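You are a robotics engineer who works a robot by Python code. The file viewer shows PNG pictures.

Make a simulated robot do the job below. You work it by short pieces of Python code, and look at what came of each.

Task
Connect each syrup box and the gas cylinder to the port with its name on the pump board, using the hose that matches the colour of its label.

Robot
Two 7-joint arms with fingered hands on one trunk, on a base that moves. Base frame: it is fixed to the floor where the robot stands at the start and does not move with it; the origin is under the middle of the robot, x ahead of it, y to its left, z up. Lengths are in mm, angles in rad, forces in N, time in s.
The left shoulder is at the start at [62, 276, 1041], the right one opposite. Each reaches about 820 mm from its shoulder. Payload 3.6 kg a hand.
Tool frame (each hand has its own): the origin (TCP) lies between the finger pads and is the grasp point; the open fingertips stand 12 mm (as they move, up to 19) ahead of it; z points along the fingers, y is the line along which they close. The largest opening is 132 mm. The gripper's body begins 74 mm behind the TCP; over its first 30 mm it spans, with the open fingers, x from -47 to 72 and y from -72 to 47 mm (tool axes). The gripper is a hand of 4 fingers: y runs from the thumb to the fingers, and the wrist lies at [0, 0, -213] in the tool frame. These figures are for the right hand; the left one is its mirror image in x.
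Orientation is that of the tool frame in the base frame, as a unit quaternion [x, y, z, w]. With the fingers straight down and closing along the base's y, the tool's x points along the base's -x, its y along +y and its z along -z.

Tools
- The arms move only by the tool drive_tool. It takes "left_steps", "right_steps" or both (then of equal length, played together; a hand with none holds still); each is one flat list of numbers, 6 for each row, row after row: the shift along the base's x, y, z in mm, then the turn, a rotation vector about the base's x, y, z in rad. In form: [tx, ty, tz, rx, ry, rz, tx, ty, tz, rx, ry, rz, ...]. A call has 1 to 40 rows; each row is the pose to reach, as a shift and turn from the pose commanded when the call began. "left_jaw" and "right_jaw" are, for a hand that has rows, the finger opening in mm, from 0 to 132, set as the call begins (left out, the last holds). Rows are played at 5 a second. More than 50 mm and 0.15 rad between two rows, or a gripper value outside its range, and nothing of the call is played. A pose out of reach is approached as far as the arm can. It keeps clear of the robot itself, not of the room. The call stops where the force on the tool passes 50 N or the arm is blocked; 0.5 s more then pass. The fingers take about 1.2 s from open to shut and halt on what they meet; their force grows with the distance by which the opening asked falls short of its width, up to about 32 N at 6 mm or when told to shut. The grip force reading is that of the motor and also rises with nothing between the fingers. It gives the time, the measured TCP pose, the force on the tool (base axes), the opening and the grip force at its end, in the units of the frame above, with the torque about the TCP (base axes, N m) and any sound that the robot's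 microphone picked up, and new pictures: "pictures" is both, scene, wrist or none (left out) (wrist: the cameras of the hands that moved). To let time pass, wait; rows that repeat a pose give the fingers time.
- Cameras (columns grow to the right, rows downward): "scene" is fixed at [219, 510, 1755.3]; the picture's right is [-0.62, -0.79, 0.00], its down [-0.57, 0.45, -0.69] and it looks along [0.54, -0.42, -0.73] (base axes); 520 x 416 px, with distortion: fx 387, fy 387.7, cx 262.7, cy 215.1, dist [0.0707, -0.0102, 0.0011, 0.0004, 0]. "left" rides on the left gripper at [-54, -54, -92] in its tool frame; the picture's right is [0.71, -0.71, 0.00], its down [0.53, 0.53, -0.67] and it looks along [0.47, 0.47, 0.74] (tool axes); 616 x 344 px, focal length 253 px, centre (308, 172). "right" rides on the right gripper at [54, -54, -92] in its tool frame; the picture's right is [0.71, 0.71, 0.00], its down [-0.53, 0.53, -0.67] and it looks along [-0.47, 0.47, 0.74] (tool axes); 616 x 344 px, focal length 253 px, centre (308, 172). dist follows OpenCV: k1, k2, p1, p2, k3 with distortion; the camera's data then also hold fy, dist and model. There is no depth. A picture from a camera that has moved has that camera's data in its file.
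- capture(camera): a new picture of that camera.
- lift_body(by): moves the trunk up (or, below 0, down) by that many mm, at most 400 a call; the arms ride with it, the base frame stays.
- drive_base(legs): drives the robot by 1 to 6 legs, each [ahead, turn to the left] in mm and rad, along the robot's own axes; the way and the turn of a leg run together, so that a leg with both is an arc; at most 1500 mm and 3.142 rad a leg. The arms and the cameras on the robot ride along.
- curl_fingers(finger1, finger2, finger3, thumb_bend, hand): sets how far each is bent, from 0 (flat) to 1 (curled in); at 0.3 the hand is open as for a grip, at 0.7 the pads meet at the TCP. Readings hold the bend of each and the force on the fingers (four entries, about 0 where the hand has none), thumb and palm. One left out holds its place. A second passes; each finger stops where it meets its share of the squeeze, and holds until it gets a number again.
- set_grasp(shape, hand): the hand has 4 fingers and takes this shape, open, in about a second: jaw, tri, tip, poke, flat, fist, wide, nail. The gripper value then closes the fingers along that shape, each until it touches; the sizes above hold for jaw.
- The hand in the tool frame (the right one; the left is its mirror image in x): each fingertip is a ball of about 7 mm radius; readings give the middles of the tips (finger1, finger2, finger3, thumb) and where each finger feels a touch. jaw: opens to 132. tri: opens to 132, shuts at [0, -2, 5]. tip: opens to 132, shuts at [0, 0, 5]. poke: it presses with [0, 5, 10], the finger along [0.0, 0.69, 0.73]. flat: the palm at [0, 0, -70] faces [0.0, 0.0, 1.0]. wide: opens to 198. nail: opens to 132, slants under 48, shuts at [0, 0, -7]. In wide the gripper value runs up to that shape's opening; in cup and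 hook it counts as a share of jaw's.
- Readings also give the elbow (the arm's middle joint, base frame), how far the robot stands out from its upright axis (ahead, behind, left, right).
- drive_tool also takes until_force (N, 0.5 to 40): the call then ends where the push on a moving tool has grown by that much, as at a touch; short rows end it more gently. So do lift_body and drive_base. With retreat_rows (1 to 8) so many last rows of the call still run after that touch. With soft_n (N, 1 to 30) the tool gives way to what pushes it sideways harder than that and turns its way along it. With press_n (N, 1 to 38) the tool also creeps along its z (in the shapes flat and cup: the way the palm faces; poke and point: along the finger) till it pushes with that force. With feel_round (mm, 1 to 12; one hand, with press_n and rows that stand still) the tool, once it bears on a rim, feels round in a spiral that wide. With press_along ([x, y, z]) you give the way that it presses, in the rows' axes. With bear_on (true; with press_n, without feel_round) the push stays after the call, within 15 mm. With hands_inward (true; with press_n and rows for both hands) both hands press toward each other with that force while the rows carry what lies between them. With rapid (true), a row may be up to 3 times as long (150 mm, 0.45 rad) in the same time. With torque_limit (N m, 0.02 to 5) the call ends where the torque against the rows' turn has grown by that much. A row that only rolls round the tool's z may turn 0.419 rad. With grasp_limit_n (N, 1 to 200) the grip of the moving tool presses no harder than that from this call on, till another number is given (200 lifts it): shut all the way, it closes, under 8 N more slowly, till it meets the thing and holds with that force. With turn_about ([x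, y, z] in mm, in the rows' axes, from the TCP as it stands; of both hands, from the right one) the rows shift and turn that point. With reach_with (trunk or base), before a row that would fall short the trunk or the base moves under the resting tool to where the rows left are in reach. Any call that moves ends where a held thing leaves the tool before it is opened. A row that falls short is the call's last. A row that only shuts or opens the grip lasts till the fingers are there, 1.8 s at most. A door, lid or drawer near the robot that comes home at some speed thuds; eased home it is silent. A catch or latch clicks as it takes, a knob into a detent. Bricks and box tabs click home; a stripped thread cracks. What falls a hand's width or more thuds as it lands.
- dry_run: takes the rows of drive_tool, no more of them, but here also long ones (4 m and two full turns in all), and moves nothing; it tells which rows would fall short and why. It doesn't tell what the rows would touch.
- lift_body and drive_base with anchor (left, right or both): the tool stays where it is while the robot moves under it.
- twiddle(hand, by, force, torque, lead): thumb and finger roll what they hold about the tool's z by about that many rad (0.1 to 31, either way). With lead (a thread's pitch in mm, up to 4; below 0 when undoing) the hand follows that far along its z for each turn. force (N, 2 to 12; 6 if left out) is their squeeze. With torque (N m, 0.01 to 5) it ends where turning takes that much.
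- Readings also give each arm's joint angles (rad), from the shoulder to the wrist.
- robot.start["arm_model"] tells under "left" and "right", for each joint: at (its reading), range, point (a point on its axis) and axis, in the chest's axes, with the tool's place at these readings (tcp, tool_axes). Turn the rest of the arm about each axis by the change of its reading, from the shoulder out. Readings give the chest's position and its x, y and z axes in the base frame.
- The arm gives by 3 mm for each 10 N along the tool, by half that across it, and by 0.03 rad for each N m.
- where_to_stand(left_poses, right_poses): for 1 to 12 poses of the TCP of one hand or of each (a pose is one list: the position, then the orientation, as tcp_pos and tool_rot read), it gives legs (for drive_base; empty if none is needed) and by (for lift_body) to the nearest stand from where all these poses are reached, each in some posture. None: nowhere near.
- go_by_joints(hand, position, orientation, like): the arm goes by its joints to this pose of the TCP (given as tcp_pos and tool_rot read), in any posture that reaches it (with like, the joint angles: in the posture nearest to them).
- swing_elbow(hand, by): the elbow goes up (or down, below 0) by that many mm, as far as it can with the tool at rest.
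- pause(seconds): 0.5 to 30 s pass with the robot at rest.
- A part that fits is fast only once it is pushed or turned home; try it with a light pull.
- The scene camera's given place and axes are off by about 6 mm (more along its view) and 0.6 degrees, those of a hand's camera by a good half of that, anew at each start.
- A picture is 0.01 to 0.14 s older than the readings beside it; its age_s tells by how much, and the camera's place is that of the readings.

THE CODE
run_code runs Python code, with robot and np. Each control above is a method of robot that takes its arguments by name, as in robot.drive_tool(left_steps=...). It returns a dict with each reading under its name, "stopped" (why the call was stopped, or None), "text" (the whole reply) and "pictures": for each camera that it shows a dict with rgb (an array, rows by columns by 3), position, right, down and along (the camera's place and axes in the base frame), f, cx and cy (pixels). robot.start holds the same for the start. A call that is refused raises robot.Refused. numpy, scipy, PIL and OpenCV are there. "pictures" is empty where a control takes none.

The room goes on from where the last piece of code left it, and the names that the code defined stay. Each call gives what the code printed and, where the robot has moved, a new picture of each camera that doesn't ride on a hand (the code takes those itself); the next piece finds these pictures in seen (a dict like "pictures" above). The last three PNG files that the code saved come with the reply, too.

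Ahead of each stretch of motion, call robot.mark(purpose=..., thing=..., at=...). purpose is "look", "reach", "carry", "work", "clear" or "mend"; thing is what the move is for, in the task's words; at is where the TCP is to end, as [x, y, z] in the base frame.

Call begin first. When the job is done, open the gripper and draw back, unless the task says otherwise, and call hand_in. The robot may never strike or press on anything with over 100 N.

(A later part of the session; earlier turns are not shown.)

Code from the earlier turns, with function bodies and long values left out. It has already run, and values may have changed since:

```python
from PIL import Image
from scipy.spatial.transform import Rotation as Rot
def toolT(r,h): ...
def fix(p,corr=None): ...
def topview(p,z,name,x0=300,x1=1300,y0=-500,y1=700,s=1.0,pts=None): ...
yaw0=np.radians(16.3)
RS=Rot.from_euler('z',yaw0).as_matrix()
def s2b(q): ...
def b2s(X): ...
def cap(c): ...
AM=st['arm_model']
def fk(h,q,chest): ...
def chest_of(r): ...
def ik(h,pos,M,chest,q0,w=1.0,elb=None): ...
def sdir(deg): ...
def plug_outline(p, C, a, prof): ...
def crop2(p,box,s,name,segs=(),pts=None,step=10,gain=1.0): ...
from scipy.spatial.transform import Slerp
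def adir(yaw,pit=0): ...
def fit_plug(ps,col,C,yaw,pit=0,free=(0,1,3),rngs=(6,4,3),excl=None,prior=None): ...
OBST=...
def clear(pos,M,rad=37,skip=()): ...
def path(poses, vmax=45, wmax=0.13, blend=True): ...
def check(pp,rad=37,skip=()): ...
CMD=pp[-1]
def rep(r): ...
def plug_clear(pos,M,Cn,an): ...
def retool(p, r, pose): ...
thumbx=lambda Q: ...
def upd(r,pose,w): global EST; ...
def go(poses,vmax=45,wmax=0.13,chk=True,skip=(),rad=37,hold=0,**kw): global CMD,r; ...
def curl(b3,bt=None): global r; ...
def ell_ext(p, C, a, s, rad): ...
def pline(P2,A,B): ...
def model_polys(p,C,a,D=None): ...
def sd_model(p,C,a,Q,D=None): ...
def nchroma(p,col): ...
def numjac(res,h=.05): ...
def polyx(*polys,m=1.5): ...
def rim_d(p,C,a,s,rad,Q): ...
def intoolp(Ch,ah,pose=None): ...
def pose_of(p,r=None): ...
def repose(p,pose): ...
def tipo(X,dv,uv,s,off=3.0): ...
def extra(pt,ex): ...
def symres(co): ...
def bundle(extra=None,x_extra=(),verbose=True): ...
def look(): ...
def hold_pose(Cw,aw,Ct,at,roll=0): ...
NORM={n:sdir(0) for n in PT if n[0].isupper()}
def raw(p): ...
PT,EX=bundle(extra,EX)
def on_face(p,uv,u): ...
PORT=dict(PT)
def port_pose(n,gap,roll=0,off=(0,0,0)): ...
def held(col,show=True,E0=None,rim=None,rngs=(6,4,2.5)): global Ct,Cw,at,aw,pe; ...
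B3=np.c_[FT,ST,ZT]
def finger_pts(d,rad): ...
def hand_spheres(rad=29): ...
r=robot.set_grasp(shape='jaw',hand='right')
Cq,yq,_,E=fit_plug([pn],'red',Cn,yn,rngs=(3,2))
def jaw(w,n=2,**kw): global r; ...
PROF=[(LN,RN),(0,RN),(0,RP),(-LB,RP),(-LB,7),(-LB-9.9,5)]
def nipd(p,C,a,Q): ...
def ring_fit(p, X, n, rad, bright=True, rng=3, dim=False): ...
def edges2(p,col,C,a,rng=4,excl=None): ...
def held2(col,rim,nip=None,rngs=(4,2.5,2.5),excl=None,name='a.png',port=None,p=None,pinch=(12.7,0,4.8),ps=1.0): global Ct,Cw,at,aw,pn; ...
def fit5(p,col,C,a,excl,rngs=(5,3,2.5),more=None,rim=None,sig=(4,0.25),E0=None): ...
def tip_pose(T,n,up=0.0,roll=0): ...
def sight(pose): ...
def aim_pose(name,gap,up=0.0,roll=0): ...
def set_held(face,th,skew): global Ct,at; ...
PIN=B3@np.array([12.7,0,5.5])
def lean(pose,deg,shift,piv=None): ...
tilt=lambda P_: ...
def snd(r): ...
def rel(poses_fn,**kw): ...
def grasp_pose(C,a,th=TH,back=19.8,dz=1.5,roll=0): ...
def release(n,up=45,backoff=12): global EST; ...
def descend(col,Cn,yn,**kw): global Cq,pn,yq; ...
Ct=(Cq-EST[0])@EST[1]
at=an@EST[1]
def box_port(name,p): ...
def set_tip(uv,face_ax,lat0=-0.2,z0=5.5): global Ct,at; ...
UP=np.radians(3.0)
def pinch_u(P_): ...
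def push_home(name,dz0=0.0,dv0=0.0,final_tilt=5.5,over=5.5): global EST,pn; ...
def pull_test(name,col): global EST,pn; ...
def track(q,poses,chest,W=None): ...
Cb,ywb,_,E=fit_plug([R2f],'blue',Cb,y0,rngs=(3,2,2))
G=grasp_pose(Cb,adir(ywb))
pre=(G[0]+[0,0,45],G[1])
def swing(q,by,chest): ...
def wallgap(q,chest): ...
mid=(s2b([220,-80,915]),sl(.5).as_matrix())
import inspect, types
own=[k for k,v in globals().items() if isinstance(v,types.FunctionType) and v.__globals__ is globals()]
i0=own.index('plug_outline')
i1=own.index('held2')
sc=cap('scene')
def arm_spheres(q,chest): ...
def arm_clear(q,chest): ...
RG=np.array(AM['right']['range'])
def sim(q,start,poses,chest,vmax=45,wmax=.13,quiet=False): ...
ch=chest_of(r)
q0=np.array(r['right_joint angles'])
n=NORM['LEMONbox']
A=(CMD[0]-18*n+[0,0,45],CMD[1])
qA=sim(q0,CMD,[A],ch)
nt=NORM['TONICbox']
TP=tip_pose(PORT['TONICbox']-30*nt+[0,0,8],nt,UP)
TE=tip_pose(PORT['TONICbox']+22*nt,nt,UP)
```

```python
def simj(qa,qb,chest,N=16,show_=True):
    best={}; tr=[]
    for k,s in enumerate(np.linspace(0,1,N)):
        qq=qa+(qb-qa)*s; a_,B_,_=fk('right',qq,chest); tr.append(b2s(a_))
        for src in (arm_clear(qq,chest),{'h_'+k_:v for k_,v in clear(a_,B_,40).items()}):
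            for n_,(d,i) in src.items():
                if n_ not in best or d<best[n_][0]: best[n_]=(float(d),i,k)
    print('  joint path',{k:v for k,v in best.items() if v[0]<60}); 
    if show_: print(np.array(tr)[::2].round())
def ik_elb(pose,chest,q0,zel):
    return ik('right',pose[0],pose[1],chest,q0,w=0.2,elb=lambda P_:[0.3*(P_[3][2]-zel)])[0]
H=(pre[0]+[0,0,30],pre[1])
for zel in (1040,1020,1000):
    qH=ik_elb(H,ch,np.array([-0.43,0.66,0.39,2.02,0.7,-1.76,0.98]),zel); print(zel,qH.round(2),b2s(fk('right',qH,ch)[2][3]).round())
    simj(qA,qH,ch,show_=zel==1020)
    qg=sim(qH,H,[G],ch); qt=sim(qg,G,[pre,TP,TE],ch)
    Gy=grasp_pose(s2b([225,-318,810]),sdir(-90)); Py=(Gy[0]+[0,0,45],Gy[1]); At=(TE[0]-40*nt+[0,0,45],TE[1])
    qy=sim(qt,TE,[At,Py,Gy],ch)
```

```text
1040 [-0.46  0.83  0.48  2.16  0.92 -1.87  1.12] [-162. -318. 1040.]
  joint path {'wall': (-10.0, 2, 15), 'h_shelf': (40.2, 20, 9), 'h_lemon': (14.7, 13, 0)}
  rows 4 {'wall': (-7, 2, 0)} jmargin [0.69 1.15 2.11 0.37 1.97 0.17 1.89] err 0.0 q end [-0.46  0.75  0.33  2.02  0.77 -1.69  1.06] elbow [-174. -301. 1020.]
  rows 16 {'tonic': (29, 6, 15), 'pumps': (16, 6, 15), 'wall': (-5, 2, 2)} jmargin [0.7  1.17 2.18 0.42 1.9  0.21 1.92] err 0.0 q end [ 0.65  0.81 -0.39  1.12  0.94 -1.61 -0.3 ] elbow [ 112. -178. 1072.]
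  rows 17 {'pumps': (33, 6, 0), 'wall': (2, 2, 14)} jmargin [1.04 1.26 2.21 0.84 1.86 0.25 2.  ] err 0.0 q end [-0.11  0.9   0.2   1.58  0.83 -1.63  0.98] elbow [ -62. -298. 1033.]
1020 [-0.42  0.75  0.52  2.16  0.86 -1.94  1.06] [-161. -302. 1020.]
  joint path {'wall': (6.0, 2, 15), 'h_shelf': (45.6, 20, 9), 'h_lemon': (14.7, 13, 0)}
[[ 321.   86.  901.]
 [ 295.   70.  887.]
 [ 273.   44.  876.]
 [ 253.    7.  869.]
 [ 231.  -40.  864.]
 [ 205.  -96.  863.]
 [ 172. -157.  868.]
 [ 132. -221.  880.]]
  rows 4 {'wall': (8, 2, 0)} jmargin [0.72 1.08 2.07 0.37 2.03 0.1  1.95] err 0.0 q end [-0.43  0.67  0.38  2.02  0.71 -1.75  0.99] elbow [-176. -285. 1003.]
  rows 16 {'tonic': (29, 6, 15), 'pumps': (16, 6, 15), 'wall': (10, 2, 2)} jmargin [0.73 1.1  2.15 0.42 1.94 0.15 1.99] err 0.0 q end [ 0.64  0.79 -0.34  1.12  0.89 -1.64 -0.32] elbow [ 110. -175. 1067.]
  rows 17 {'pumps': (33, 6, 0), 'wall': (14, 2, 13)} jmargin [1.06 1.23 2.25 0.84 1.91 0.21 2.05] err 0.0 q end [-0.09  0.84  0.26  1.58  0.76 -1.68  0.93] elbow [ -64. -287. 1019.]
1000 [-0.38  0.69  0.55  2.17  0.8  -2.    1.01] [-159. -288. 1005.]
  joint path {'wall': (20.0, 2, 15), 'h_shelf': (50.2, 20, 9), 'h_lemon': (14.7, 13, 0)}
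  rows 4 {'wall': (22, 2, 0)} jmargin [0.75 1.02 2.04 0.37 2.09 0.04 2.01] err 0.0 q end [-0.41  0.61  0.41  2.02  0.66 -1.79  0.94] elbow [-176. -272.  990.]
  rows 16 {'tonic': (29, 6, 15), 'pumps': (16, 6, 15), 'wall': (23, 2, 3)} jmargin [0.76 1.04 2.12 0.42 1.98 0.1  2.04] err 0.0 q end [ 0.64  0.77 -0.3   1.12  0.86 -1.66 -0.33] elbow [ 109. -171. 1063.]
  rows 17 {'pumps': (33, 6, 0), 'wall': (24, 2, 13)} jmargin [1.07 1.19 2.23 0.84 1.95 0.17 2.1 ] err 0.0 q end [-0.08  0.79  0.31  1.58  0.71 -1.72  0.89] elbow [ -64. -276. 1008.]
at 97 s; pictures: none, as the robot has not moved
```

```python
def pick_poses(u,v,deg):
    g=grasp_pose(s2b([u,v,810]),sdir(deg)); return (g[0]+[0,0,45],g[1]),g
def port_poses(name,roll=0):
    nn=NORM[name]; return tip_pose(PORT[name]-30*nn+[0,0,8],nn,UP,roll),tip_pose(PORT[name]+24*nn,nn,UP,roll)
for dz in (60,100,140):
    print('==== trunk +',dz); c2=(ch[0]+[0,0,dz],ch[1])
    for zel in (1060,1030):
        qH=ik_elb(H,c2,np.array([-0.43,0.66,0.39,2.02,0.7,-1.76,0.98]),zel); print(zel,qH.round(2),b2s(fk('right',qH,c2)[2][3]).round(),wallgap(qH,c2).round())
    simj(qA,qH,c2,show_=False)
    q=sim(qH,H,[G],c2); cur=G
    seq=[('TONICbox',(225,-318,-90)),('LEMONpump',(255,-268,-80)),('COLApump',(205,-325,-82)),('GASreg',(149,302,99)),('GASinlet',(107,329,92)),('TONICpump',None)]
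    pr=pre
    for name,pk in seq:
        a_,b_=port_poses(name); print(name); q=sim(q,cur,[pr,a_,b_],c2); cur=b_
        if pk:
            pr,g=pick_poses(*pk); q=sim(q,cur,[(b_[0]-45*NORM[name]+[0,0,45],b_[1]),pr,g],c2); cur=g
```

```text
==== trunk + 60
1060 [-0.42  0.66  0.42  2.06  0.71 -1.81  0.98] [-174. -282. 1060.] 26.0
1030 [-0.35  0.52  0.51  2.06  0.58 -1.91  0.84] [-172. -247. 1030.] 61.0
  joint path {'h_lemon': (20.5, 14, 0)}
  rows 4 {} jmargin [0.79 0.85 2.07 0.48 2.3  0.13 2.17] err 0.0 q end [-0.36  0.45  0.41  1.88  0.48 -1.69  0.78] elbow [-181. -229. 1019.]
TONICbox
  rows 16 {'tonic': (29, 6, 15), 'pumps': (14, 6, 15)} jmargin [0.8  0.87 2.13 0.55 2.13 0.19 2.2 ] err 0.0 q end [ 0.63  0.64 -0.23  0.94  0.71 -1.53 -0.44] elbow [ 104. -142. 1100.]
  rows 17 {'pumps': (32, 6, 0)} jmargin [1.12 1.04 2.19 0.95 2.11 0.25 2.23] err 0.0 q end [-0.03  0.63  0.35  1.43  0.53 -1.62  0.75] elbow [ -63. -239. 1037.]
LEMONpump
  rows 17 {} jmargin [1.12 1.05 2.19 0.85 1.95 0.   2.23] err 3.2 q end [ 0.96  0.86 -0.23  0.89  0.84 -1.88 -0.51] elbow [ 157. -155. 1212.]
  rows 15 {} jmargin [1.18 1.1  2.38 0.93 1.9  0.   2.21] err 14.4 q end [ 0.03  0.7   0.15  1.44  0.61 -1.58  0.77] elbow [ -42. -242. 1047.]
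COLApump
  rows 15 {} jmargin [1.18 0.85 2.11 0.54 2.02 0.   2.21] err 0.0 q end [ 1.29  0.45 -0.46  0.58  0.8  -1.76 -0.22] elbow [ 177.    5. 1246.]
  rows 17 {'wall': (10, 2, 14)} jmargin [0.97 0.9  2.13 0.75 1.92 0.   2.17] err 16.1 q end [-0.18  0.82  0.17  1.51  0.76 -1.48  0.79] elbow [ -88. -289. 1073.]
GASreg
  rows 15 {'wall': (-5, 2, 4)} jmargin [0.97 1.13 2.05 0.01 1.72 0.   1.88] err 263.2 q end [ 0.71  1.44 -0.28  1.55  1.14 -2.01 -0.52] elbow [  73. -294. 1285.]
  rows 20 {} jmargin [1.55 0.73 1.51 0.19 1.56 0.06 1.9 ] err 60.6 q end [ 0.74  0.33 -1.06  1.41  0.82 -1.42 -1.1 ] elbow [  92.  -30. 1070.]
GASinlet
  rows 18 {} jmargin [1.87 0.76 1.53 0.85 1.83 0.06 1.92] err 0.0 q end [ 1.1   0.73 -0.46  0.89  0.95 -1.83 -0.27] elbow [ 174.  -99. 1222.]
  rows 18 {} jmargin [1.88 0.66 1.46 0.77 1.81 0.   2.14] err 0.0 q end [ 0.73  0.26 -1.11  1.46  0.75 -1.46 -0.86] elbow [  79.  -11. 1060.]
TONICpump
  rows 17 {} jmargin [1.41 0.56 1.48 0.04 1.97 0.   2.16] err 443.8 q end [ 0.66  0.86 -0.66  2.48  0.89 -2.01  0.75] elbow [ 110. -186. 1137.]
==== trunk + 100
1060 [-0.35  0.46  0.47  1.97  0.5  -1.8   0.78] [-178. -231. 1060.] 77.0
1030 [-0.23  0.26  0.64  1.98  0.3  -1.9   0.55] [-165. -173. 1030.] 82.0
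  joint path {'h_lemon': (29.4, 15, 0)}
  rows 4 {} jmargin [0.91 0.62 1.94 0.57 2.58 0.15 2.46] err 0.0 q end [-0.24  0.21  0.59  1.76  0.24 -1.65  0.52] elbow [-170. -159. 1026.]
TONICbox
  rows 16 {'tonic': (29, 6, 15), 'pumps': (14, 6, 15)} jmargin [0.92 0.63 1.97 0.65 2.38 0.2  2.42] err 0.0 q end [ 0.64  0.51 -0.02  0.76  0.48 -1.46 -0.58] elbow [ 102. -108. 1126.]
  rows 17 {'pumps': (32, 6, 0)} jmargin [1.22 0.84 1.99 0.96 2.36 0.26 2.46] err 0.0 q end [ 0.07  0.44  0.57  1.3   0.26 -1.58  0.53] elbow [ -52. -184. 1049.]
LEMONpump
  rows 17 {} jmargin [1.22 0.85 1.99 0.83 2.18 0.   2.41] err 11.9 q end [ 0.9   0.75 -0.05  0.86  0.63 -1.86 -0.59] elbow [ 153. -137. 1222.]
  rows 15 {} jmargin [1.23 0.91 2.24 1.   2.13 0.   2.4 ] err 24.4 q end [ 0.08  0.51  0.32  1.31  0.38 -1.54  0.59] elbow [ -42. -195. 1058.]
COLApump
  rows 15 {} jmargin [1.23 0.77 2.24 0.49 2.25 0.   2.4 ] err 0.9 q end [ 1.24  0.37 -0.27  0.53  0.59 -1.71 -0.28] elbow [ 170.   16. 1264.]
  rows 17 {'wall': (46, 6, 16)} jmargin [1.03 0.8  2.25 0.75 2.15 0.   2.34] err 25.0 q end [-0.11  0.63  0.3   1.39  0.56 -1.48  0.62] elbow [ -87. -245. 1074.]
GASreg
  rows 15 {'wall': (26, 2, 6)} jmargin [1.03 1.05 2.21 0.34 1.94 0.11 2.01] err 70.3 q end [ 1.21  1.02 -0.36  0.37  0.74 -1.78 -0.99] elbow [ 164. -167. 1336.]
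  rows 20 {} jmargin [1.68 0.64 1.61 0.37 1.78 0.01 1.77] err 92.3 q end [ 0.64  0.24 -0.95  1.27  0.68 -1.39 -1.23] elbow [  60.  -18. 1083.]
GASinlet
  rows 18 {} jmargin [1.79 0.67 1.63 0.82 2.06 0.03 1.79] err 0.0 q end [ 1.02  0.63 -0.27  0.86  0.73 -1.82 -0.34] elbow [ 166.  -83. 1229.]
  rows 18 {} jmargin [1.78 0.58 1.53 0.84 2.01 0.   2.02] err 13.2 q end [ 0.62  0.18 -1.03  1.33  0.63 -1.41 -0.98] elbow [  48.   -3. 1076.]
TONICpump
  rows 17 {'post': (4, 6, 15)} jmargin [1.1  0.38 1.55 0.   2.17 0.   2.04] err 522.0 q end [ 0.85  0.44 -0.45  1.57  0.63 -2.01  0.23] elbow [ 132.  -49. 1158.]
==== trunk + 140
1060 [-0.19  0.16  0.69  1.87  0.18 -1.79  0.44] [-162. -141. 1060.] 82.0
1030 [-0.   -0.02  0.95  1.88 -0.07 -1.81  0.14] [-126.  -74. 1050.] 82.0
  joint path {'h_lemon': (53.7, 10, 10), 'h_tonic': (50.8, 15, 10)}
  rows 4 {} jmargin [1.14 0.37 1.61 0.67 2.79 0.24 2.85] err 0.0 q end [-0.01 -0.03  0.95  1.63 -0.07 -1.55  0.16] elbow [-129.  -72. 1050.]
TONICbox
  rows 16 {'tonic': (29, 6, 15), 'pumps': (14, 6, 15)} jmargin [1.15 0.37 1.62 0.43 2.77 0.3  2.24] err 0.0 q end [ 0.75  0.38  0.38  0.47  0.09 -1.29 -0.76] elbow [ 116.  -69. 1176.]
  rows 17 {'pumps': (32, 6, 0)} jmargin [1.4  0.63 1.63 0.78 2.76 0.32 2.26] err 0.0 q end [ 0.25  0.25  0.94  1.15 -0.1  -1.45  0.26] elbow [ -20. -120. 1080.]
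LEMONpump
  rows 17 {} jmargin [1.4  0.64 1.63 0.77 2.67 0.   2.23] err 21.2 q end [ 0.89  0.56  0.34  0.81  0.17 -1.83 -0.77] elbow [ 149.  -97. 1233.]
  rows 15 {} jmargin [1.4  0.63 1.8  0.96 2.65 0.   2.25] err 47.3 q end [ 0.25  0.24  0.76  1.16 -0.05 -1.46  0.25] elbow [ -20. -112. 1078.]
COLApump
  rows 15 {} jmargin [1.4  0.56 1.81 0.36 2.78 0.01 2.58] err 0.0 q end [ 1.23  0.24  0.21  0.39  0.09 -1.62 -0.42] elbow [ 161.   40. 1295.]
  rows 17 {'wall': (46, 6, 16)} jmargin [1.28 0.58 1.72 0.69 2.78 0.   2.61] err 45.5 q end [ 0.13  0.26  0.85  1.25  0.02 -1.48  0.16] elbow [ -54. -135. 1071.]
GASreg
  rows 15 {'wall': (44, 6, 8)} jmargin [1.28 0.66 1.72 0.   2.33 0.   1.88] err 168.7 q end [ 0.55  0.94  0.33  1.3   0.53 -2.01 -0.93] elbow [  89. -236. 1236.]
  rows 20 {'wall': (48, 6, 0)} jmargin [1.58 0.52 1.76 0.44 2.05 0.   1.62] err 36.3 q end [ 0.55  0.12 -0.81  1.1   0.52 -1.33 -1.39] elbow [  28.    2. 1104.]
GASinlet
  rows 18 {} jmargin [1.68 0.55 1.77 0.76 2.3  0.03 1.64] err 0.0 q end [ 0.97  0.51 -0.06  0.8   0.48 -1.79 -0.45] elbow [ 157.  -62. 1244.]
  rows 18 {} jmargin [1.66 0.47 1.66 0.92 2.26 0.   1.87] err 18.8 q end [ 0.52  0.07 -0.9   1.16  0.47 -1.34 -1.13] elbow [  12.   12. 1098.]
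TONICpump
  rows 17 {} jmargin [0.   0.49 0.   0.   0.   0.   0.  ] err 1612.7 q end [ 2.97  0.35  2.57  0.03  2.86  2.01 -3.  ] elbow [ -88.   33. 1698.]
at 97 s; pictures: none, as the robot has not moved
```

```python
n=NORM['LEMONbox']
w=release(n,up=22,backoff=12)
go(w,vmax=16,chk=False,right_jaw=44)
robot.mark(purpose="reach",thing="blue hose plug",at=[float(v) for v in G[0]])
r=robot.lift_body(by=100); print(r['stopped'],r['trunk travel left (down, up)'])
EST=toolT(r,'right'); CMD=EST; ch=chest_of(r); q0=np.array(r['right_joint angles']); print(b2s(EST[0]),ch[0],q0)
H=(pre[0]+[0,0,30],pre[1])
for zel in (1070,1055):
    qH=ik_elb(H,ch,np.array([-0.35,0.46,0.47,1.97,0.5,-1.8,0.78]),zel); print(zel,qH.round(2),b2s(fk('right',qH,ch)[2][3]).round(),wallgap(qH,ch).round())
simj(q0,qH,ch)
print('plain'); sim(q0,EST,[pre,G],ch)
sc=cap('scene'); scf=fix(sc); topview(scf,810,'a.png',550,1000,-400,100,2.0)
```

```text
t 98.6 stop None tcp [826.8 148.7 856. ] err [ 1.591  0.335 -0.032] [-0.071  0.198  0.372] F [0.3, 0.6, 0.4] elbow [ 144. -137. 1101.] q [0.864, 0.787, -0.901, 1.379, 1.066, -1.454, 0.237]
  tips [[22.8, 0.4, 5.6], [0.2, 22.8, 6.6], [-22.5, 0.6, 6.2], [-1.1, -22.7, 4.9]] ff [0.1, 0.5, 0.0, 0.0, 0.1, 0.0] bend [0.6, 0.6, 0.6, 0.6]
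  width 32.3 grasp 0.0 touch [None, [-4.3, 19.3, 6.8], None, None]
t 99.8 stop None tcp [807.4 143.2 876.5] err [-0.56  -0.023 -1.532] [-0.066  0.201  0.262] F [0.7, -1.2, 0.1] elbow [ 142. -155. 1109.] q [0.85, 0.838, -0.88, 1.525, 1.08, -1.515, 0.318]
  tips [[28.5, -0.6, 4.7], [-0.2, 29.0, 6.2], [-28.7, -0.3, 6.1], [-0.3, -28.5, 4.7]] ff [0.0, 0.0, 0.2, 0.1, 0.0, 0.1] bend [0.57, 0.56, 0.57, 0.56]
None [-600.0, 76.0]
[320.183  84.846 976.9  ] [ 219.3   85.5 1322.1] [ 0.764  0.756 -0.719  1.508  0.969 -1.614  0.25 ]
1070 [-0.37  0.52  0.43  1.96  0.55 -1.77  0.84] [-179. -246. 1070.] 62.0
1055 [-0.33  0.43  0.49  1.96  0.47 -1.82  0.75] [-177. -224. 1055.] 82.0
  joint path {'h_lemon': (23.8, 15, 0)}
[[ 320.   86.  979.]
 [ 302.   76.  962.]
 [ 286.   55.  946.]
 [ 270.   22.  931.]
 [ 251.  -23.  916.]
 [ 224.  -80.  902.]
 [ 188. -145.  892.]
 [ 139. -216.  889.]]
plain
  rows 15 {'wall': (-40, 2, 12)} jmargin [0.73 1.19 1.86 0.57 1.9  0.39 1.67] err 0.0 q end [-0.39  1.05 -0.21  1.74  0.87 -1.15  1.3 ] elbow [-122. -337. 1171.]
at 102 s; pictures: scene, a.png
```

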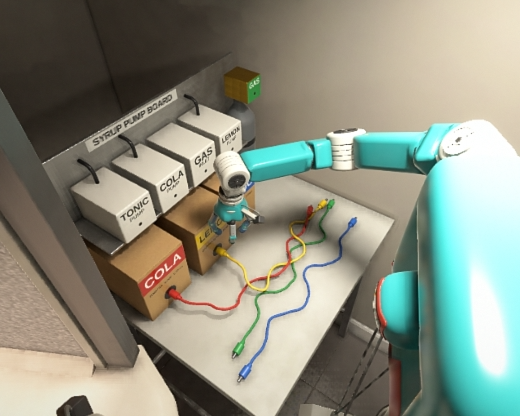

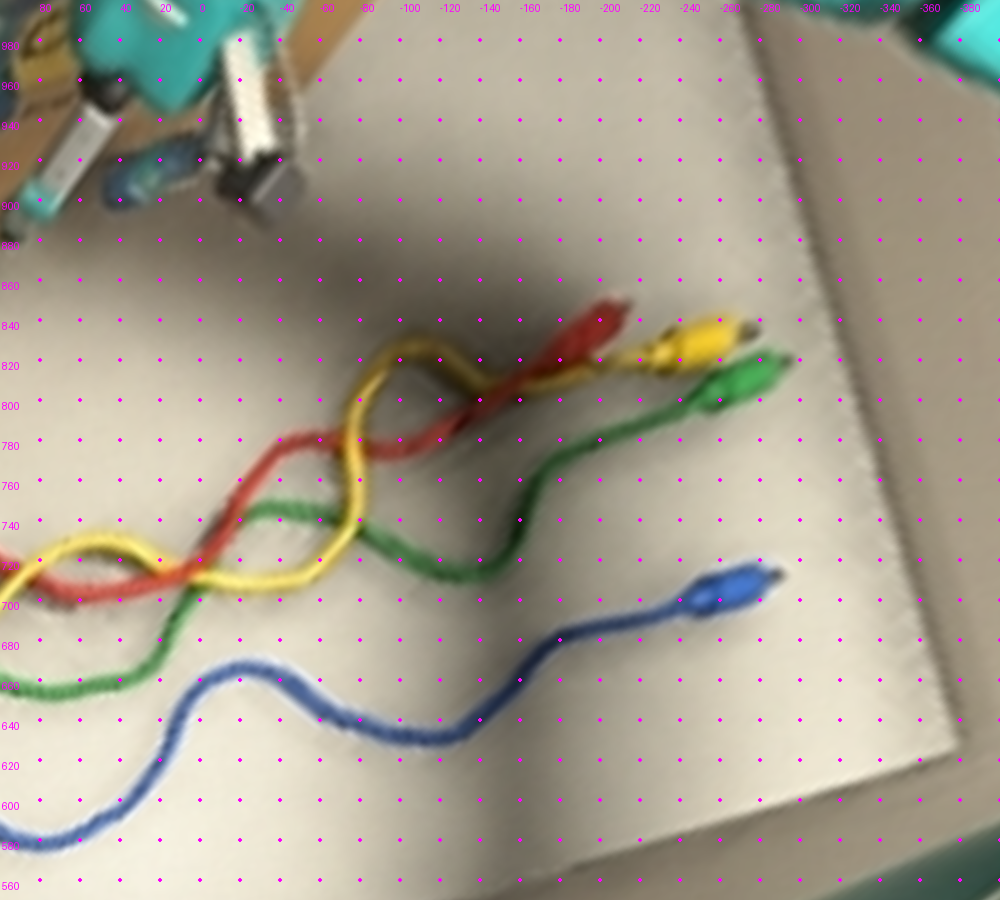

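```python
H=(G[0]+[0,0,62],G[1]); qH=ik_elb(H,ch,qH,1055); simj(q0,qH,ch,show_=False)
def resync():
    global EST,CMD,ch,q0
    EST=toolT(r,'right'); CMD=EST; ch=chest_of(r); q0=np.array(r['right_joint angles'])
r=robot.go_by_joints(hand='right',position=[float(v) for v in H[0]],orientation=[float(v) for v in Rot.from_matrix(H[1]).as_quat()],like=[float(v) for v in qH])
CMD=H; rep(r); upd(r,H,0.5); ch=chest_of(r); q0=np.array(r['right_joint angles']); print(qH,ch[0]); snd(r)
pn=look(); Cn,yn,_,E=fit_plug([pn],'blue',Cb,ywb,rngs=(7,4,3,2)); print(b2s(Cn),np.degrees(yn-yaw0))
crop2(pn,(200,70,420,250),5,'a.png',plug_outline(pn,Cn,adir(yn),PROF),gain=1.3)
```

```text
joint path {'h_lemon': (23.8, 15, 0)}
t 104.4 stop None tcp [ 698.3 -241.6  878.1] err [-1.089 -0.595  0.535] [0.071 0.136 0.02 ] F [0.3, 0.1, -0.5] elbow [-181. -227. 1058.] q [-0.344, 0.438, 0.466, 1.936, 0.48, -1.782, 0.764]
  tips [[28.5, -0.6, 4.7], [-0.2, 29.0, 6.2], [-28.7, -0.3, 6.1], [-0.3, -28.5, 4.7]] ff [0.1, 0.0, 0.1, 0.0, 0.0, 0.1] bend [0.57, 0.56, 0.57, 0.56]
[-0.34   0.43   0.467  1.93   0.468 -1.776  0.756] [ 217.9   84.2 1322.5]
[]
fit blue [ 710.287 -276.89   810.   ] yaw -73.8 pit 0.0 bias -0.33 n [66] rms 0.19
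[ 109.225 -290.21   810.   ] -90.09137183703102
at 104 s; pictures: scene, a.png
```

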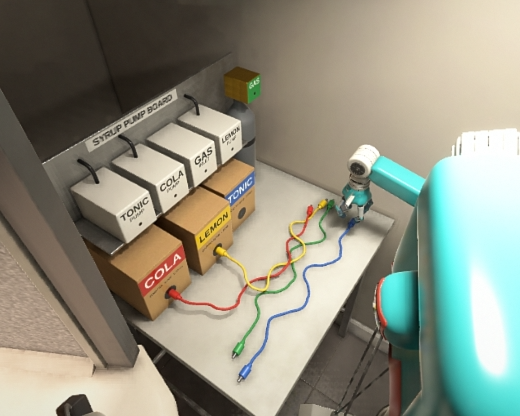

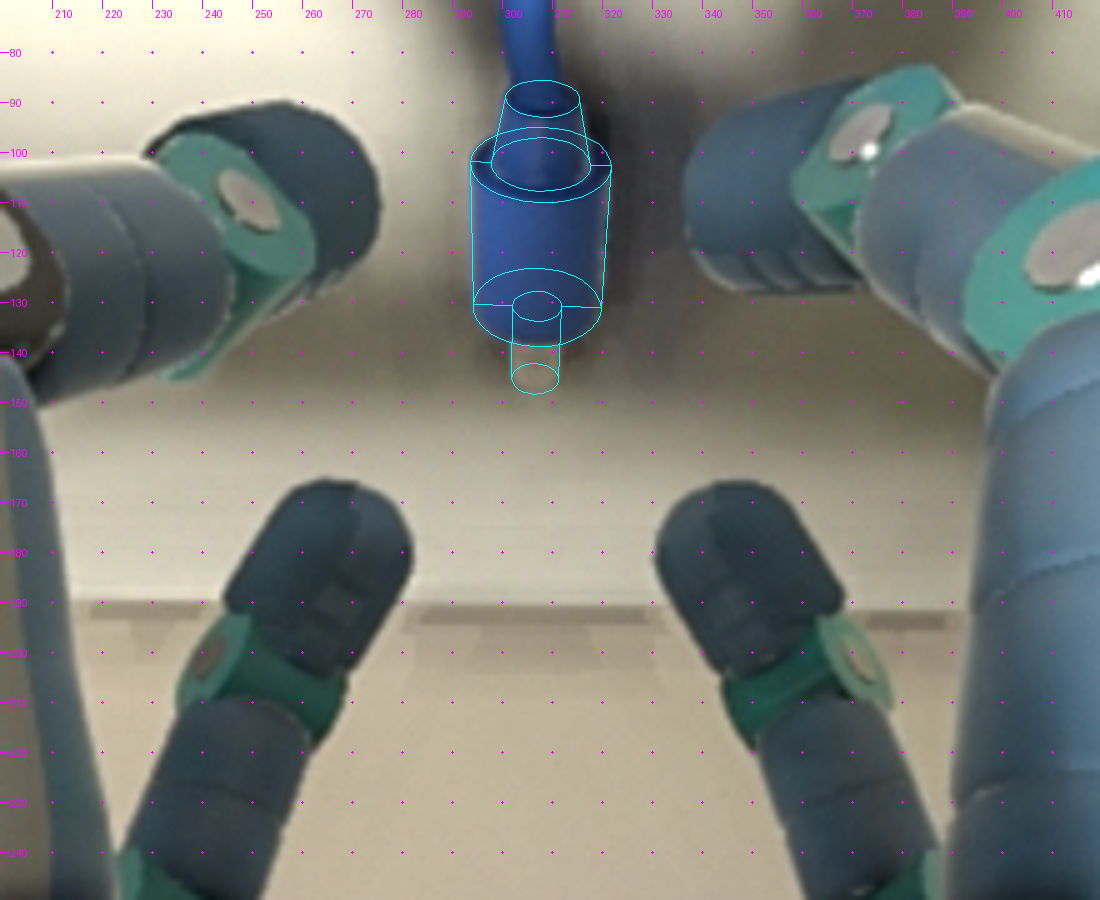

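```python
sc=cap('scene'); scf=fix(sc); SC_PORTS=scf
robot.mark(purpose="reach",thing="blue hose plug",at=[float(v) for v in grasp_pose(Cn,adir(yn))[0]])
descend('blue',Cn,yn)
```

```text
t 107.4 stop None tcp [ 699.6 -240.   815.2] err [-0.366  1.387 -0.365] [-0.366 -0.054 -0.07 ] F [0.4, 0.6, -0.3] elbow [-179. -209. 1045.] q [-0.323, 0.386, 0.405, 1.751, 0.398, -1.592, 0.745]
  tips [[28.5, -0.6, 4.7], [-0.2, 29.0, 6.2], [-28.7, -0.3, 6.1], [-0.3, -28.5, 4.7]] ff [0.0, 0.0, 0.0, 0.0, 0.0, 0.1] bend [0.57, 0.56, 0.57, 0.56]
fit blue [ 710.278 -277.95   810.   ] yaw -73.7 pit 0.0 bias -0.21 n [62] rms 0.21
face in tool [37.645  0.302  8.527] yaw err 0.1 meas-EST [-0.537  0.504 -0.374]
at 107 s; pictures: scene, a.png
```

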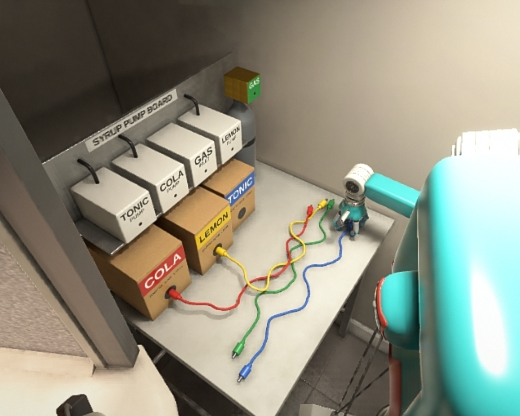

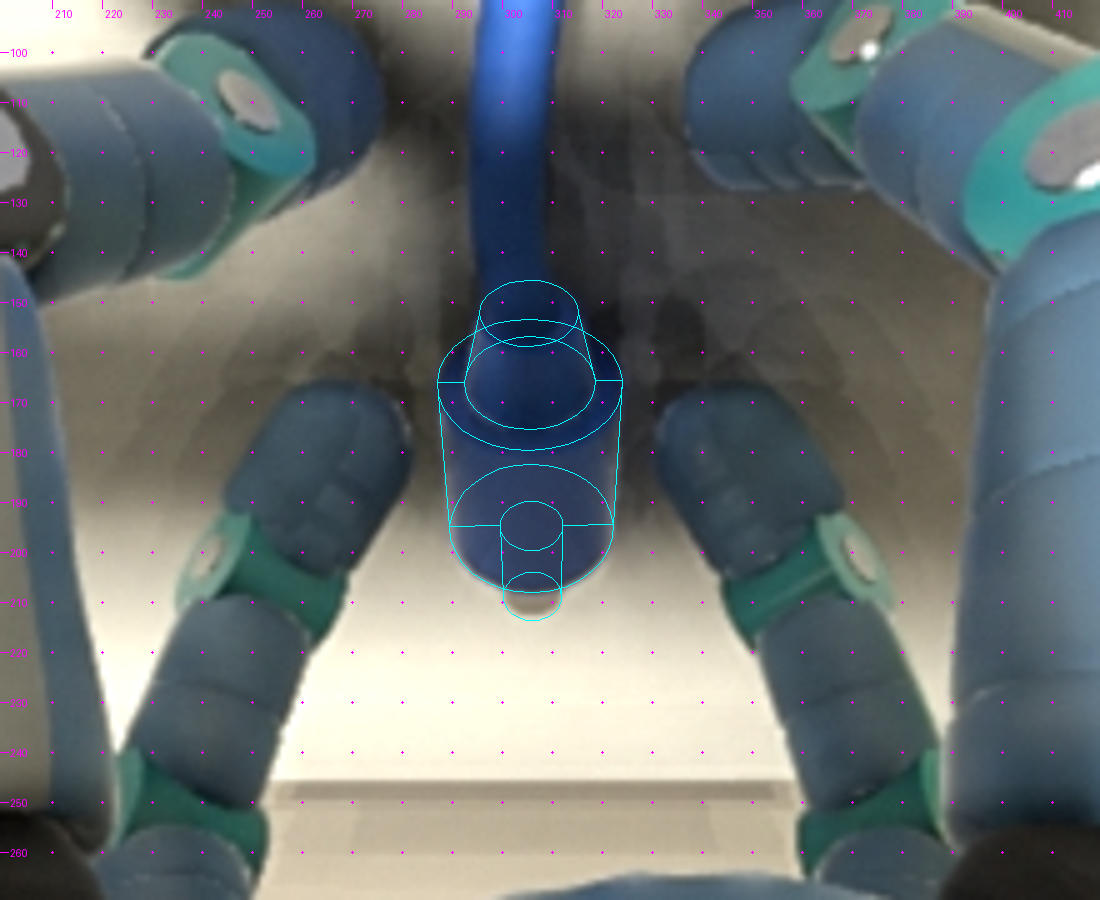

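```python
jaw(0,3,grasp_limit_n=24)
pn=look(); set_held([36.3,-1.3,4.2],-3,-2.5); Cw,aw=EST[0]+EST[1]@Ct,EST[1]@at
crop2(pn,(255,130,365,240),8,'a.png',plug_outline(pn,Cw,aw,PROF),gain=1.7)
ch=chest_of(r); q0=np.array(r['right_joint angles'])
PORT['TONICbox'][2]=850.7; n=NORM['TONICbox']; print(n@RS)
TP=tip_pose(PORT['TONICbox']-30*n+[0,0,8],n,UP); TE=tip_pose(PORT['TONICbox']+24*n,n,UP)
sl=Slerp([0,1],Rot.from_matrix([EST[1],TP[1]]))
W=[(EST[0]+[0,0,40]+10*RS[:,1],EST[1]),(s2b([200,-165,895]),sl(0.45).as_matrix()),(s2b([295,-85,880]),sl(0.95).as_matrix()),TP]
print(b2s(TP[0])); sim(q0,EST,W+[TE],ch); check(path([EST]+W),25)
```

```text
t 109.7 stop None tcp [ 700.1 -241.6  816.6] err [ 0.134 -0.213  1.035] [-0.366 -0.054 -0.07 ] F [0.2, 0.2, 2.8] elbow [-182. -209. 1046.] q [-0.323, 0.387, 0.405, 1.752, 0.398, -1.595, 0.747]
  tips [[10.0, 0.2, 6.0], [0.8, 19.5, 4.8], [-16.2, 0.1, 4.1], [-0.1, -10.9, 5.7]] ff [0.0, 14.6, 15.5, 0.0, 0.0, 0.0] bend [0.67, 0.62, 0.64, 0.69]
  width 10.3 grasp 10.9 touch [None, [-2.0, 17.2, 4.6], [-15.1, 2.9, 5.1], None]
[1. 0. 0.]
[326.369 -73.153 862.129]
  rows 17 {'tonic': (31, 6, 16), 'pumps': (17, 6, 16)} jmargin [0.83 0.8  2.15 0.64 2.2  0.21 2.24] err 0.0 q end [ 0.65  0.57 -0.21  0.75  0.65 -1.41 -0.51] elbow [ 104. -121. 1137.]
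rows 15 {'shelf': (22.7, 'sph', 10, 'row', 0), 'lemon': (47.0, 'sph', 13, 'row', 14), 'tonic': (38.0, 'sph', 13, 'row', 14)}
at 110 s; pictures: scene, a.png
```

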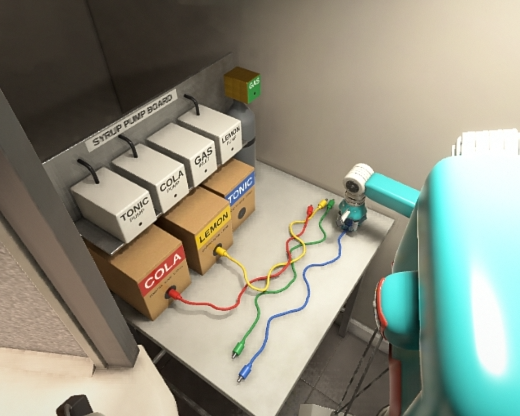

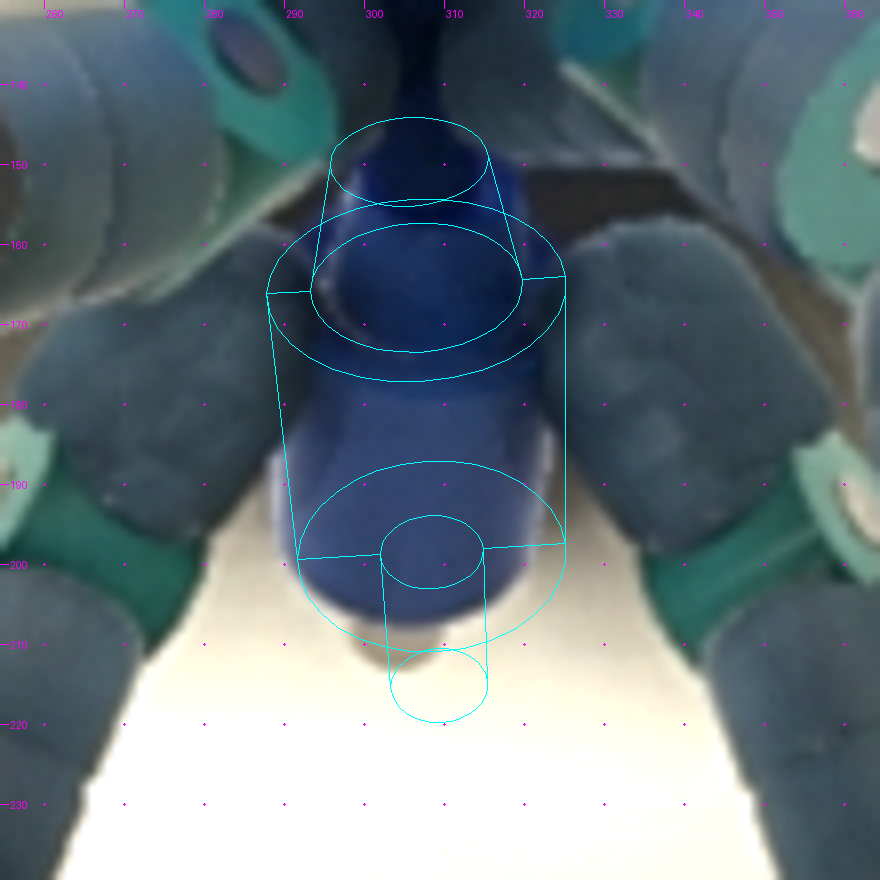

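```python
r=robot.pause(seconds=0.5); rep(r); print(r['right_grip_width'],r['right_grasp_force'],r.get('right_touch'),r.get('right_mean force'))
pn=look(); crop2(pn,(255,130,365,240),8,'a.png',plug_outline(pn,Cw,aw,PROF),gain=1.7)
```

```text
t 110.7 stop None tcp [ 700.2 -241.5  816.8] err [ 0.234 -0.113  1.235] [-0.366 -0.054 -0.07 ] F [0.5, 0.7, 2.9] elbow [-177. -209. 1049.] q [-0.323, 0.387, 0.405, 1.752, 0.398, -1.595, 0.747]
  tips [[10.9, -0.1, 5.6], [0.8, 19.5, 4.8], [-18.0, -0.2, 3.9], [-0.1, -10.9, 5.7]] ff [0.1, 12.8, 12.6, 0.0, 0.0, 0.0] bend [0.67, 0.62, 0.64, 0.69]
11.0 10.8 [None, [-1.8, 16.5, 5.5], [-14.7, 3.2, 5.3], None] [-0.12, 0.12, 1.76]
at 111 s; pictures: scene, a.png
```

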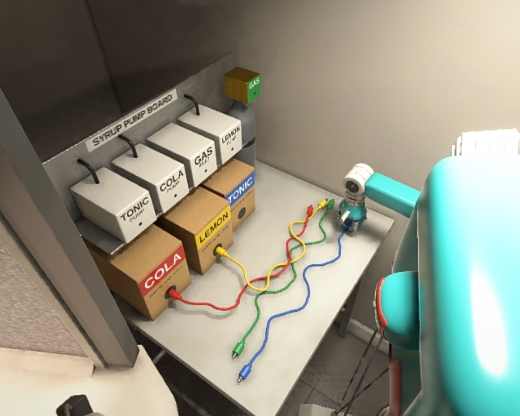

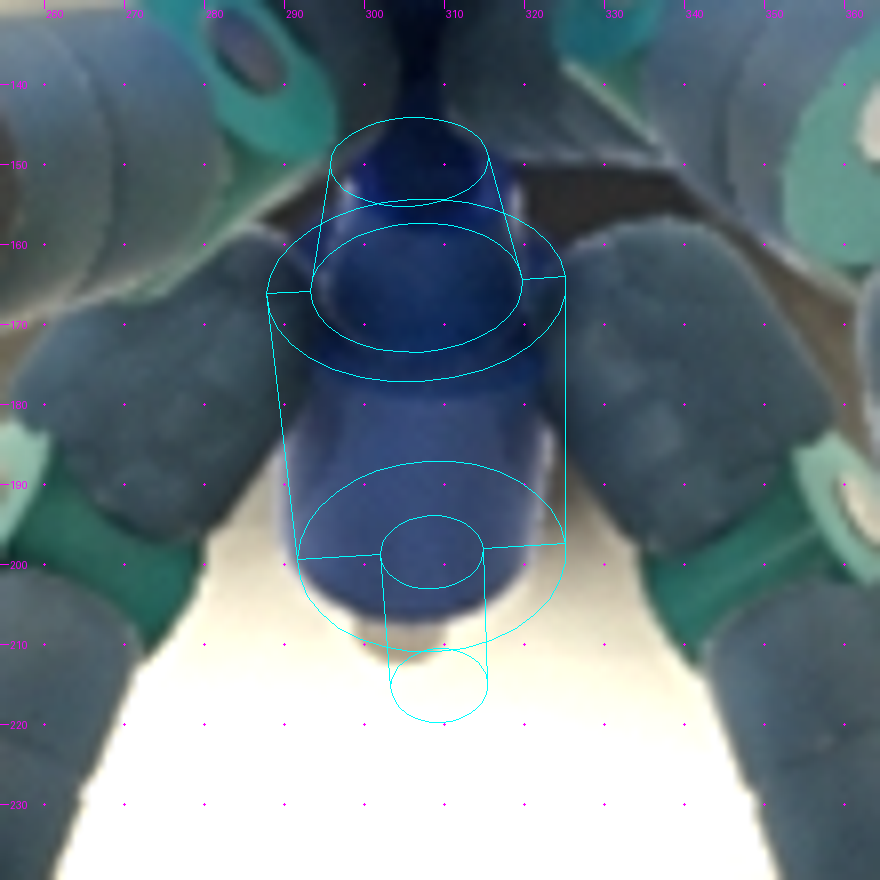

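```python
robot.mark(purpose="mend",thing="grip on the blue plug",at=[float(v) for v in CMD[0]-[0,0,1.6]])
EST=CMD
go([(EST[0]-[0,0,1.6],EST[1])],vmax=1.0,chk=False,right_jaw=26,hold=1)
pn=look(); Cq,yq,_,E=fit_plug([pn],'blue',Cq,yq,rngs=(3,2)); print('face in tool',(Cq-EST[0])@EST[1]@B3,r.get('right_touch'))
crop2(pn,(255,130,365,240),8,'b.png',plug_outline(pn,Cq,adir(yq),PROF),gain=1.7)
```

```text
t 112.6 stop None tcp [ 700.2 -241.5  817.1] err [ 0.234 -0.113  3.135] [-0.25  -0.251 -0.061] F [0.9, 0.7, 4.3] elbow [-179. -210. 1047.] q [-0.325, 0.387, 0.405, 1.754, 0.396, -1.593, 0.747]
  tips [[18.6, -0.6, 5.4], [0.0, 20.8, 5.9], [-19.8, -0.3, 7.1], [-0.5, -19.9, 5.1]] ff [0.1, 3.8, 2.9, 0.0, 0.0, 0.0] bend [0.62, 0.61, 0.62, 0.62]
fit blue [ 709.752 -276.531  810.   ] yaw -75.4 pit 0.0 bias -0.58 n [33] rms 0.19
face in tool [35.986  0.438  7.311] [None, [-2.9, 17.3, 6.7], [-16.8, 2.7, 7.0], None]
at 113 s; pictures: scene, b.png
```

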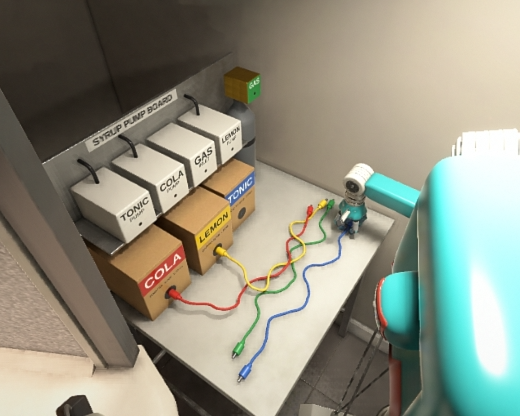

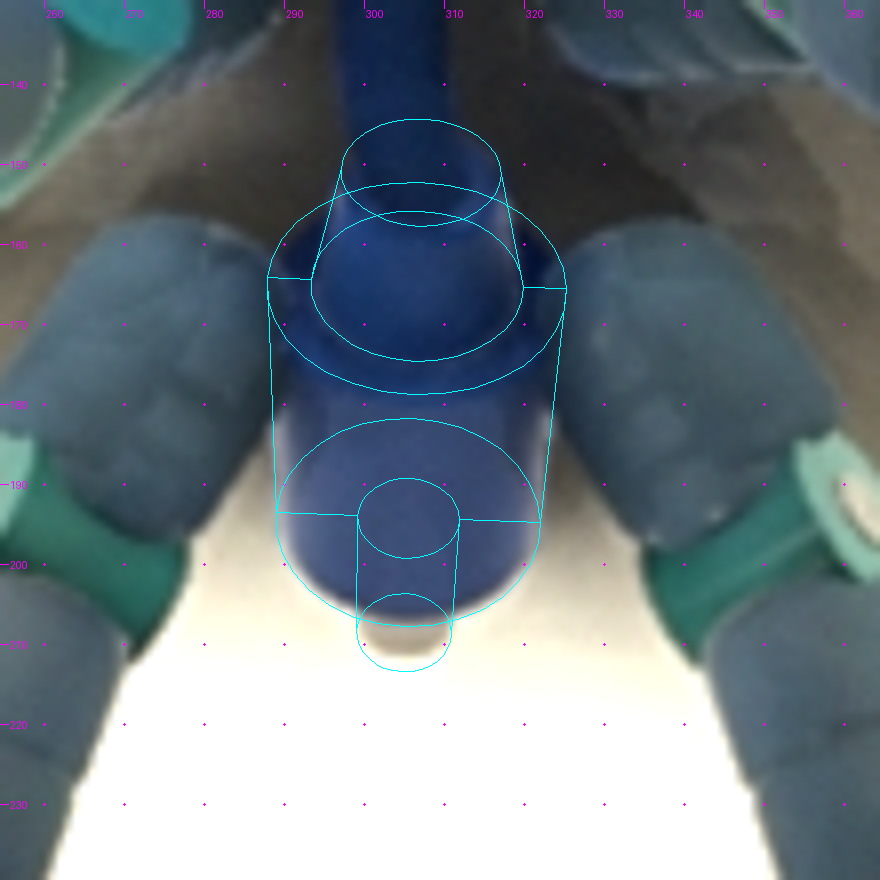

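```python
jaw(36,2)
pn=look(); Cq,yq,_,E=fit_plug([pn],'blue',Cq,yq,rngs=(3,2)); print('face in tool',(Cq-EST[0])@EST[1]@B3,r.get('right_touch'),pn['meas'][0]-CMD[0],EST[0]-CMD[0],r.get('right_mean force'))
crop2(pn,(255,130,365,240),8,'b.png',plug_outline(pn,Cq,adir(yq),PROF),gain=1.7)
```

```text
t 114.0 stop None tcp [ 699.6 -240.5  815. ] err [-0.366  0.887  1.035] [-0.366 -0.054 -0.07 ] F [-1.1, -0.4, 3.1] elbow [-175. -212. 1045.] q [-0.321, 0.386, 0.403, 1.747, 0.396, -1.59, 0.745]
  tips [[23.6, -0.2, 4.9], [0.6, 23.8, 5.7], [-24.4, 0.5, 5.3], [0.1, -23.5, 4.6]] ff [0.1, 0.1, 0.1, 0.0, 2.5, 0.0] bend [0.59, 0.6, 0.59, 0.59]
  width 36.1 grasp 0.1 touch [None, None, None, [3.8, -25.9, 13.0]]
fit blue [ 709.643 -279.944  810.   ] yaw -75.0 pit 0.0 bias -0.28 n [58] rms 0.26
face in tool [39.223  1.495  7.568] [None, None, None, [3.8, -25.9, 13.0]] [-0.191  0.106  0.928] [ 0.035 -0.017  0.47 ] [-0.09, -0.13, 1.84]
at 114 s; pictures: scene, b.png
```

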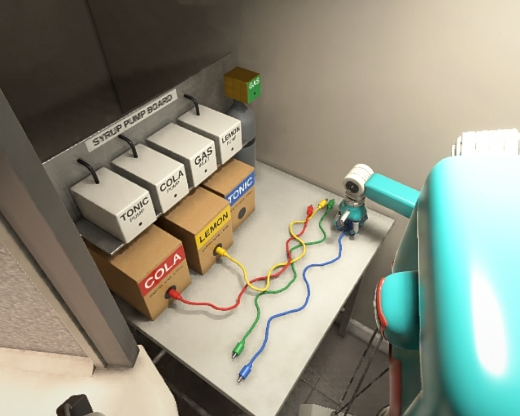

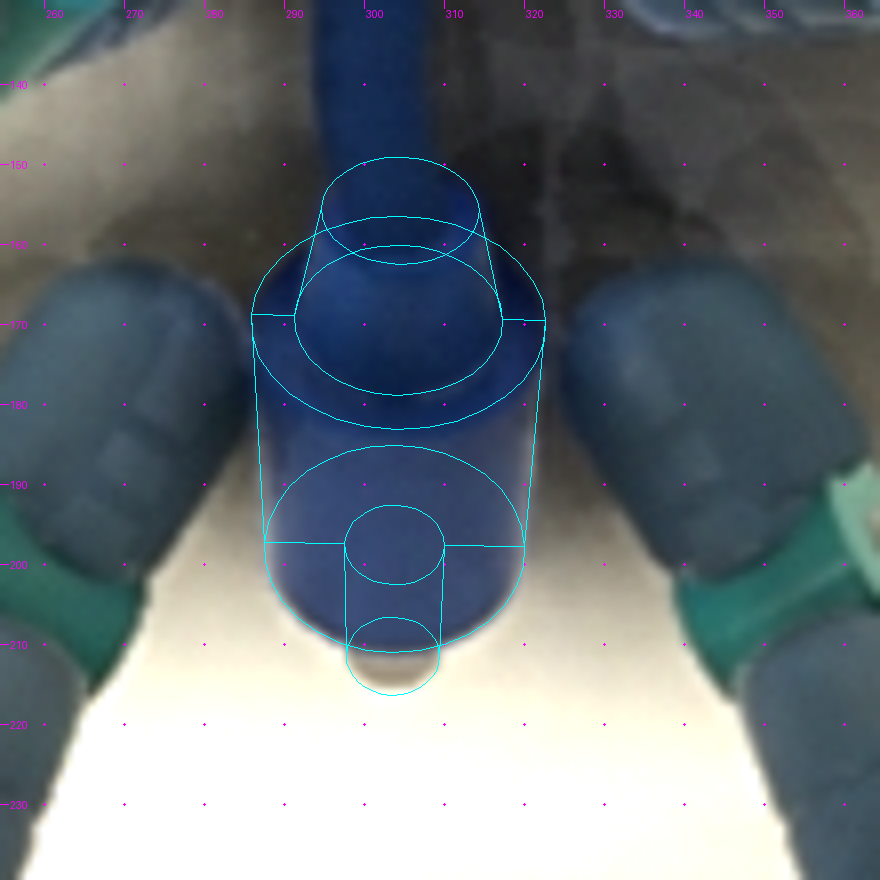

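```python
G=grasp_pose(Cq,adir(yq),th=np.radians(2.5),dz=-0.3,back=20.3); print(G[0]-EST[0])
go([G],vmax=2.0,wmax=0.03,chk=False); print(r.get('right_touch'))
jaw(0,3,grasp_limit_n=24)
pn=look(); set_held([36.3,-1.3,4.2],-3,-2.5); Cw,aw=EST[0]+EST[1]@Ct,EST[1]@at
crop2(pn,(255,130,365,240),8,'a.png',plug_outline(pn,Cw,aw,PROF),gain=1.7)
```

```text
[-0.024 -2.494 -0.073]
t 114.9 stop None tcp [ 700.1 -243.8  813.7] err [ 0.123  0.098 -0.662] [-0.012  0.034 -0.266] F [-0.1, 0.0, 0.6] elbow [-180. -213. 1049.] q [-0.321, 0.387, 0.436, 1.728, 0.442, -1.588, 0.733]
  tips [[23.6, -0.2, 4.9], [0.6, 23.8, 5.7], [-24.4, 0.5, 5.3], [-0.2, -24.9, 4.9]] ff [0.0, 0.0, 0.0, 0.0, 0.6, 0.0] bend [0.59, 0.6, 0.59, 0.59]
[None, None, None, [4.3, -26.7, 12.6]]
t 117.0 stop None tcp [ 699.9 -243.7  813.4] err [-0.077  0.198 -0.962] [-0.053 -0.123 -0.263] F [0.8, -0.8, -0.2] elbow [-180. -213. 1049.] q [-0.321, 0.387, 0.435, 1.728, 0.442, -1.587, 0.733]
  tips [[9.6, 0.4, 5.7], [0.3, 15.9, 3.0], [-17.6, 0.4, 3.4], [-0.5, -9.4, 5.5]] ff [0.0, 25.0, 25.6, 0.0, 0.0, 0.1] bend [0.69, 0.66, 0.65, 0.68]
  width 12.8 grasp 23.6 touch [None, [-1.8, 15.3, 3.4], [-14.5, 1.5, 3.8], None]
at 117 s; pictures: scene, a.png
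```

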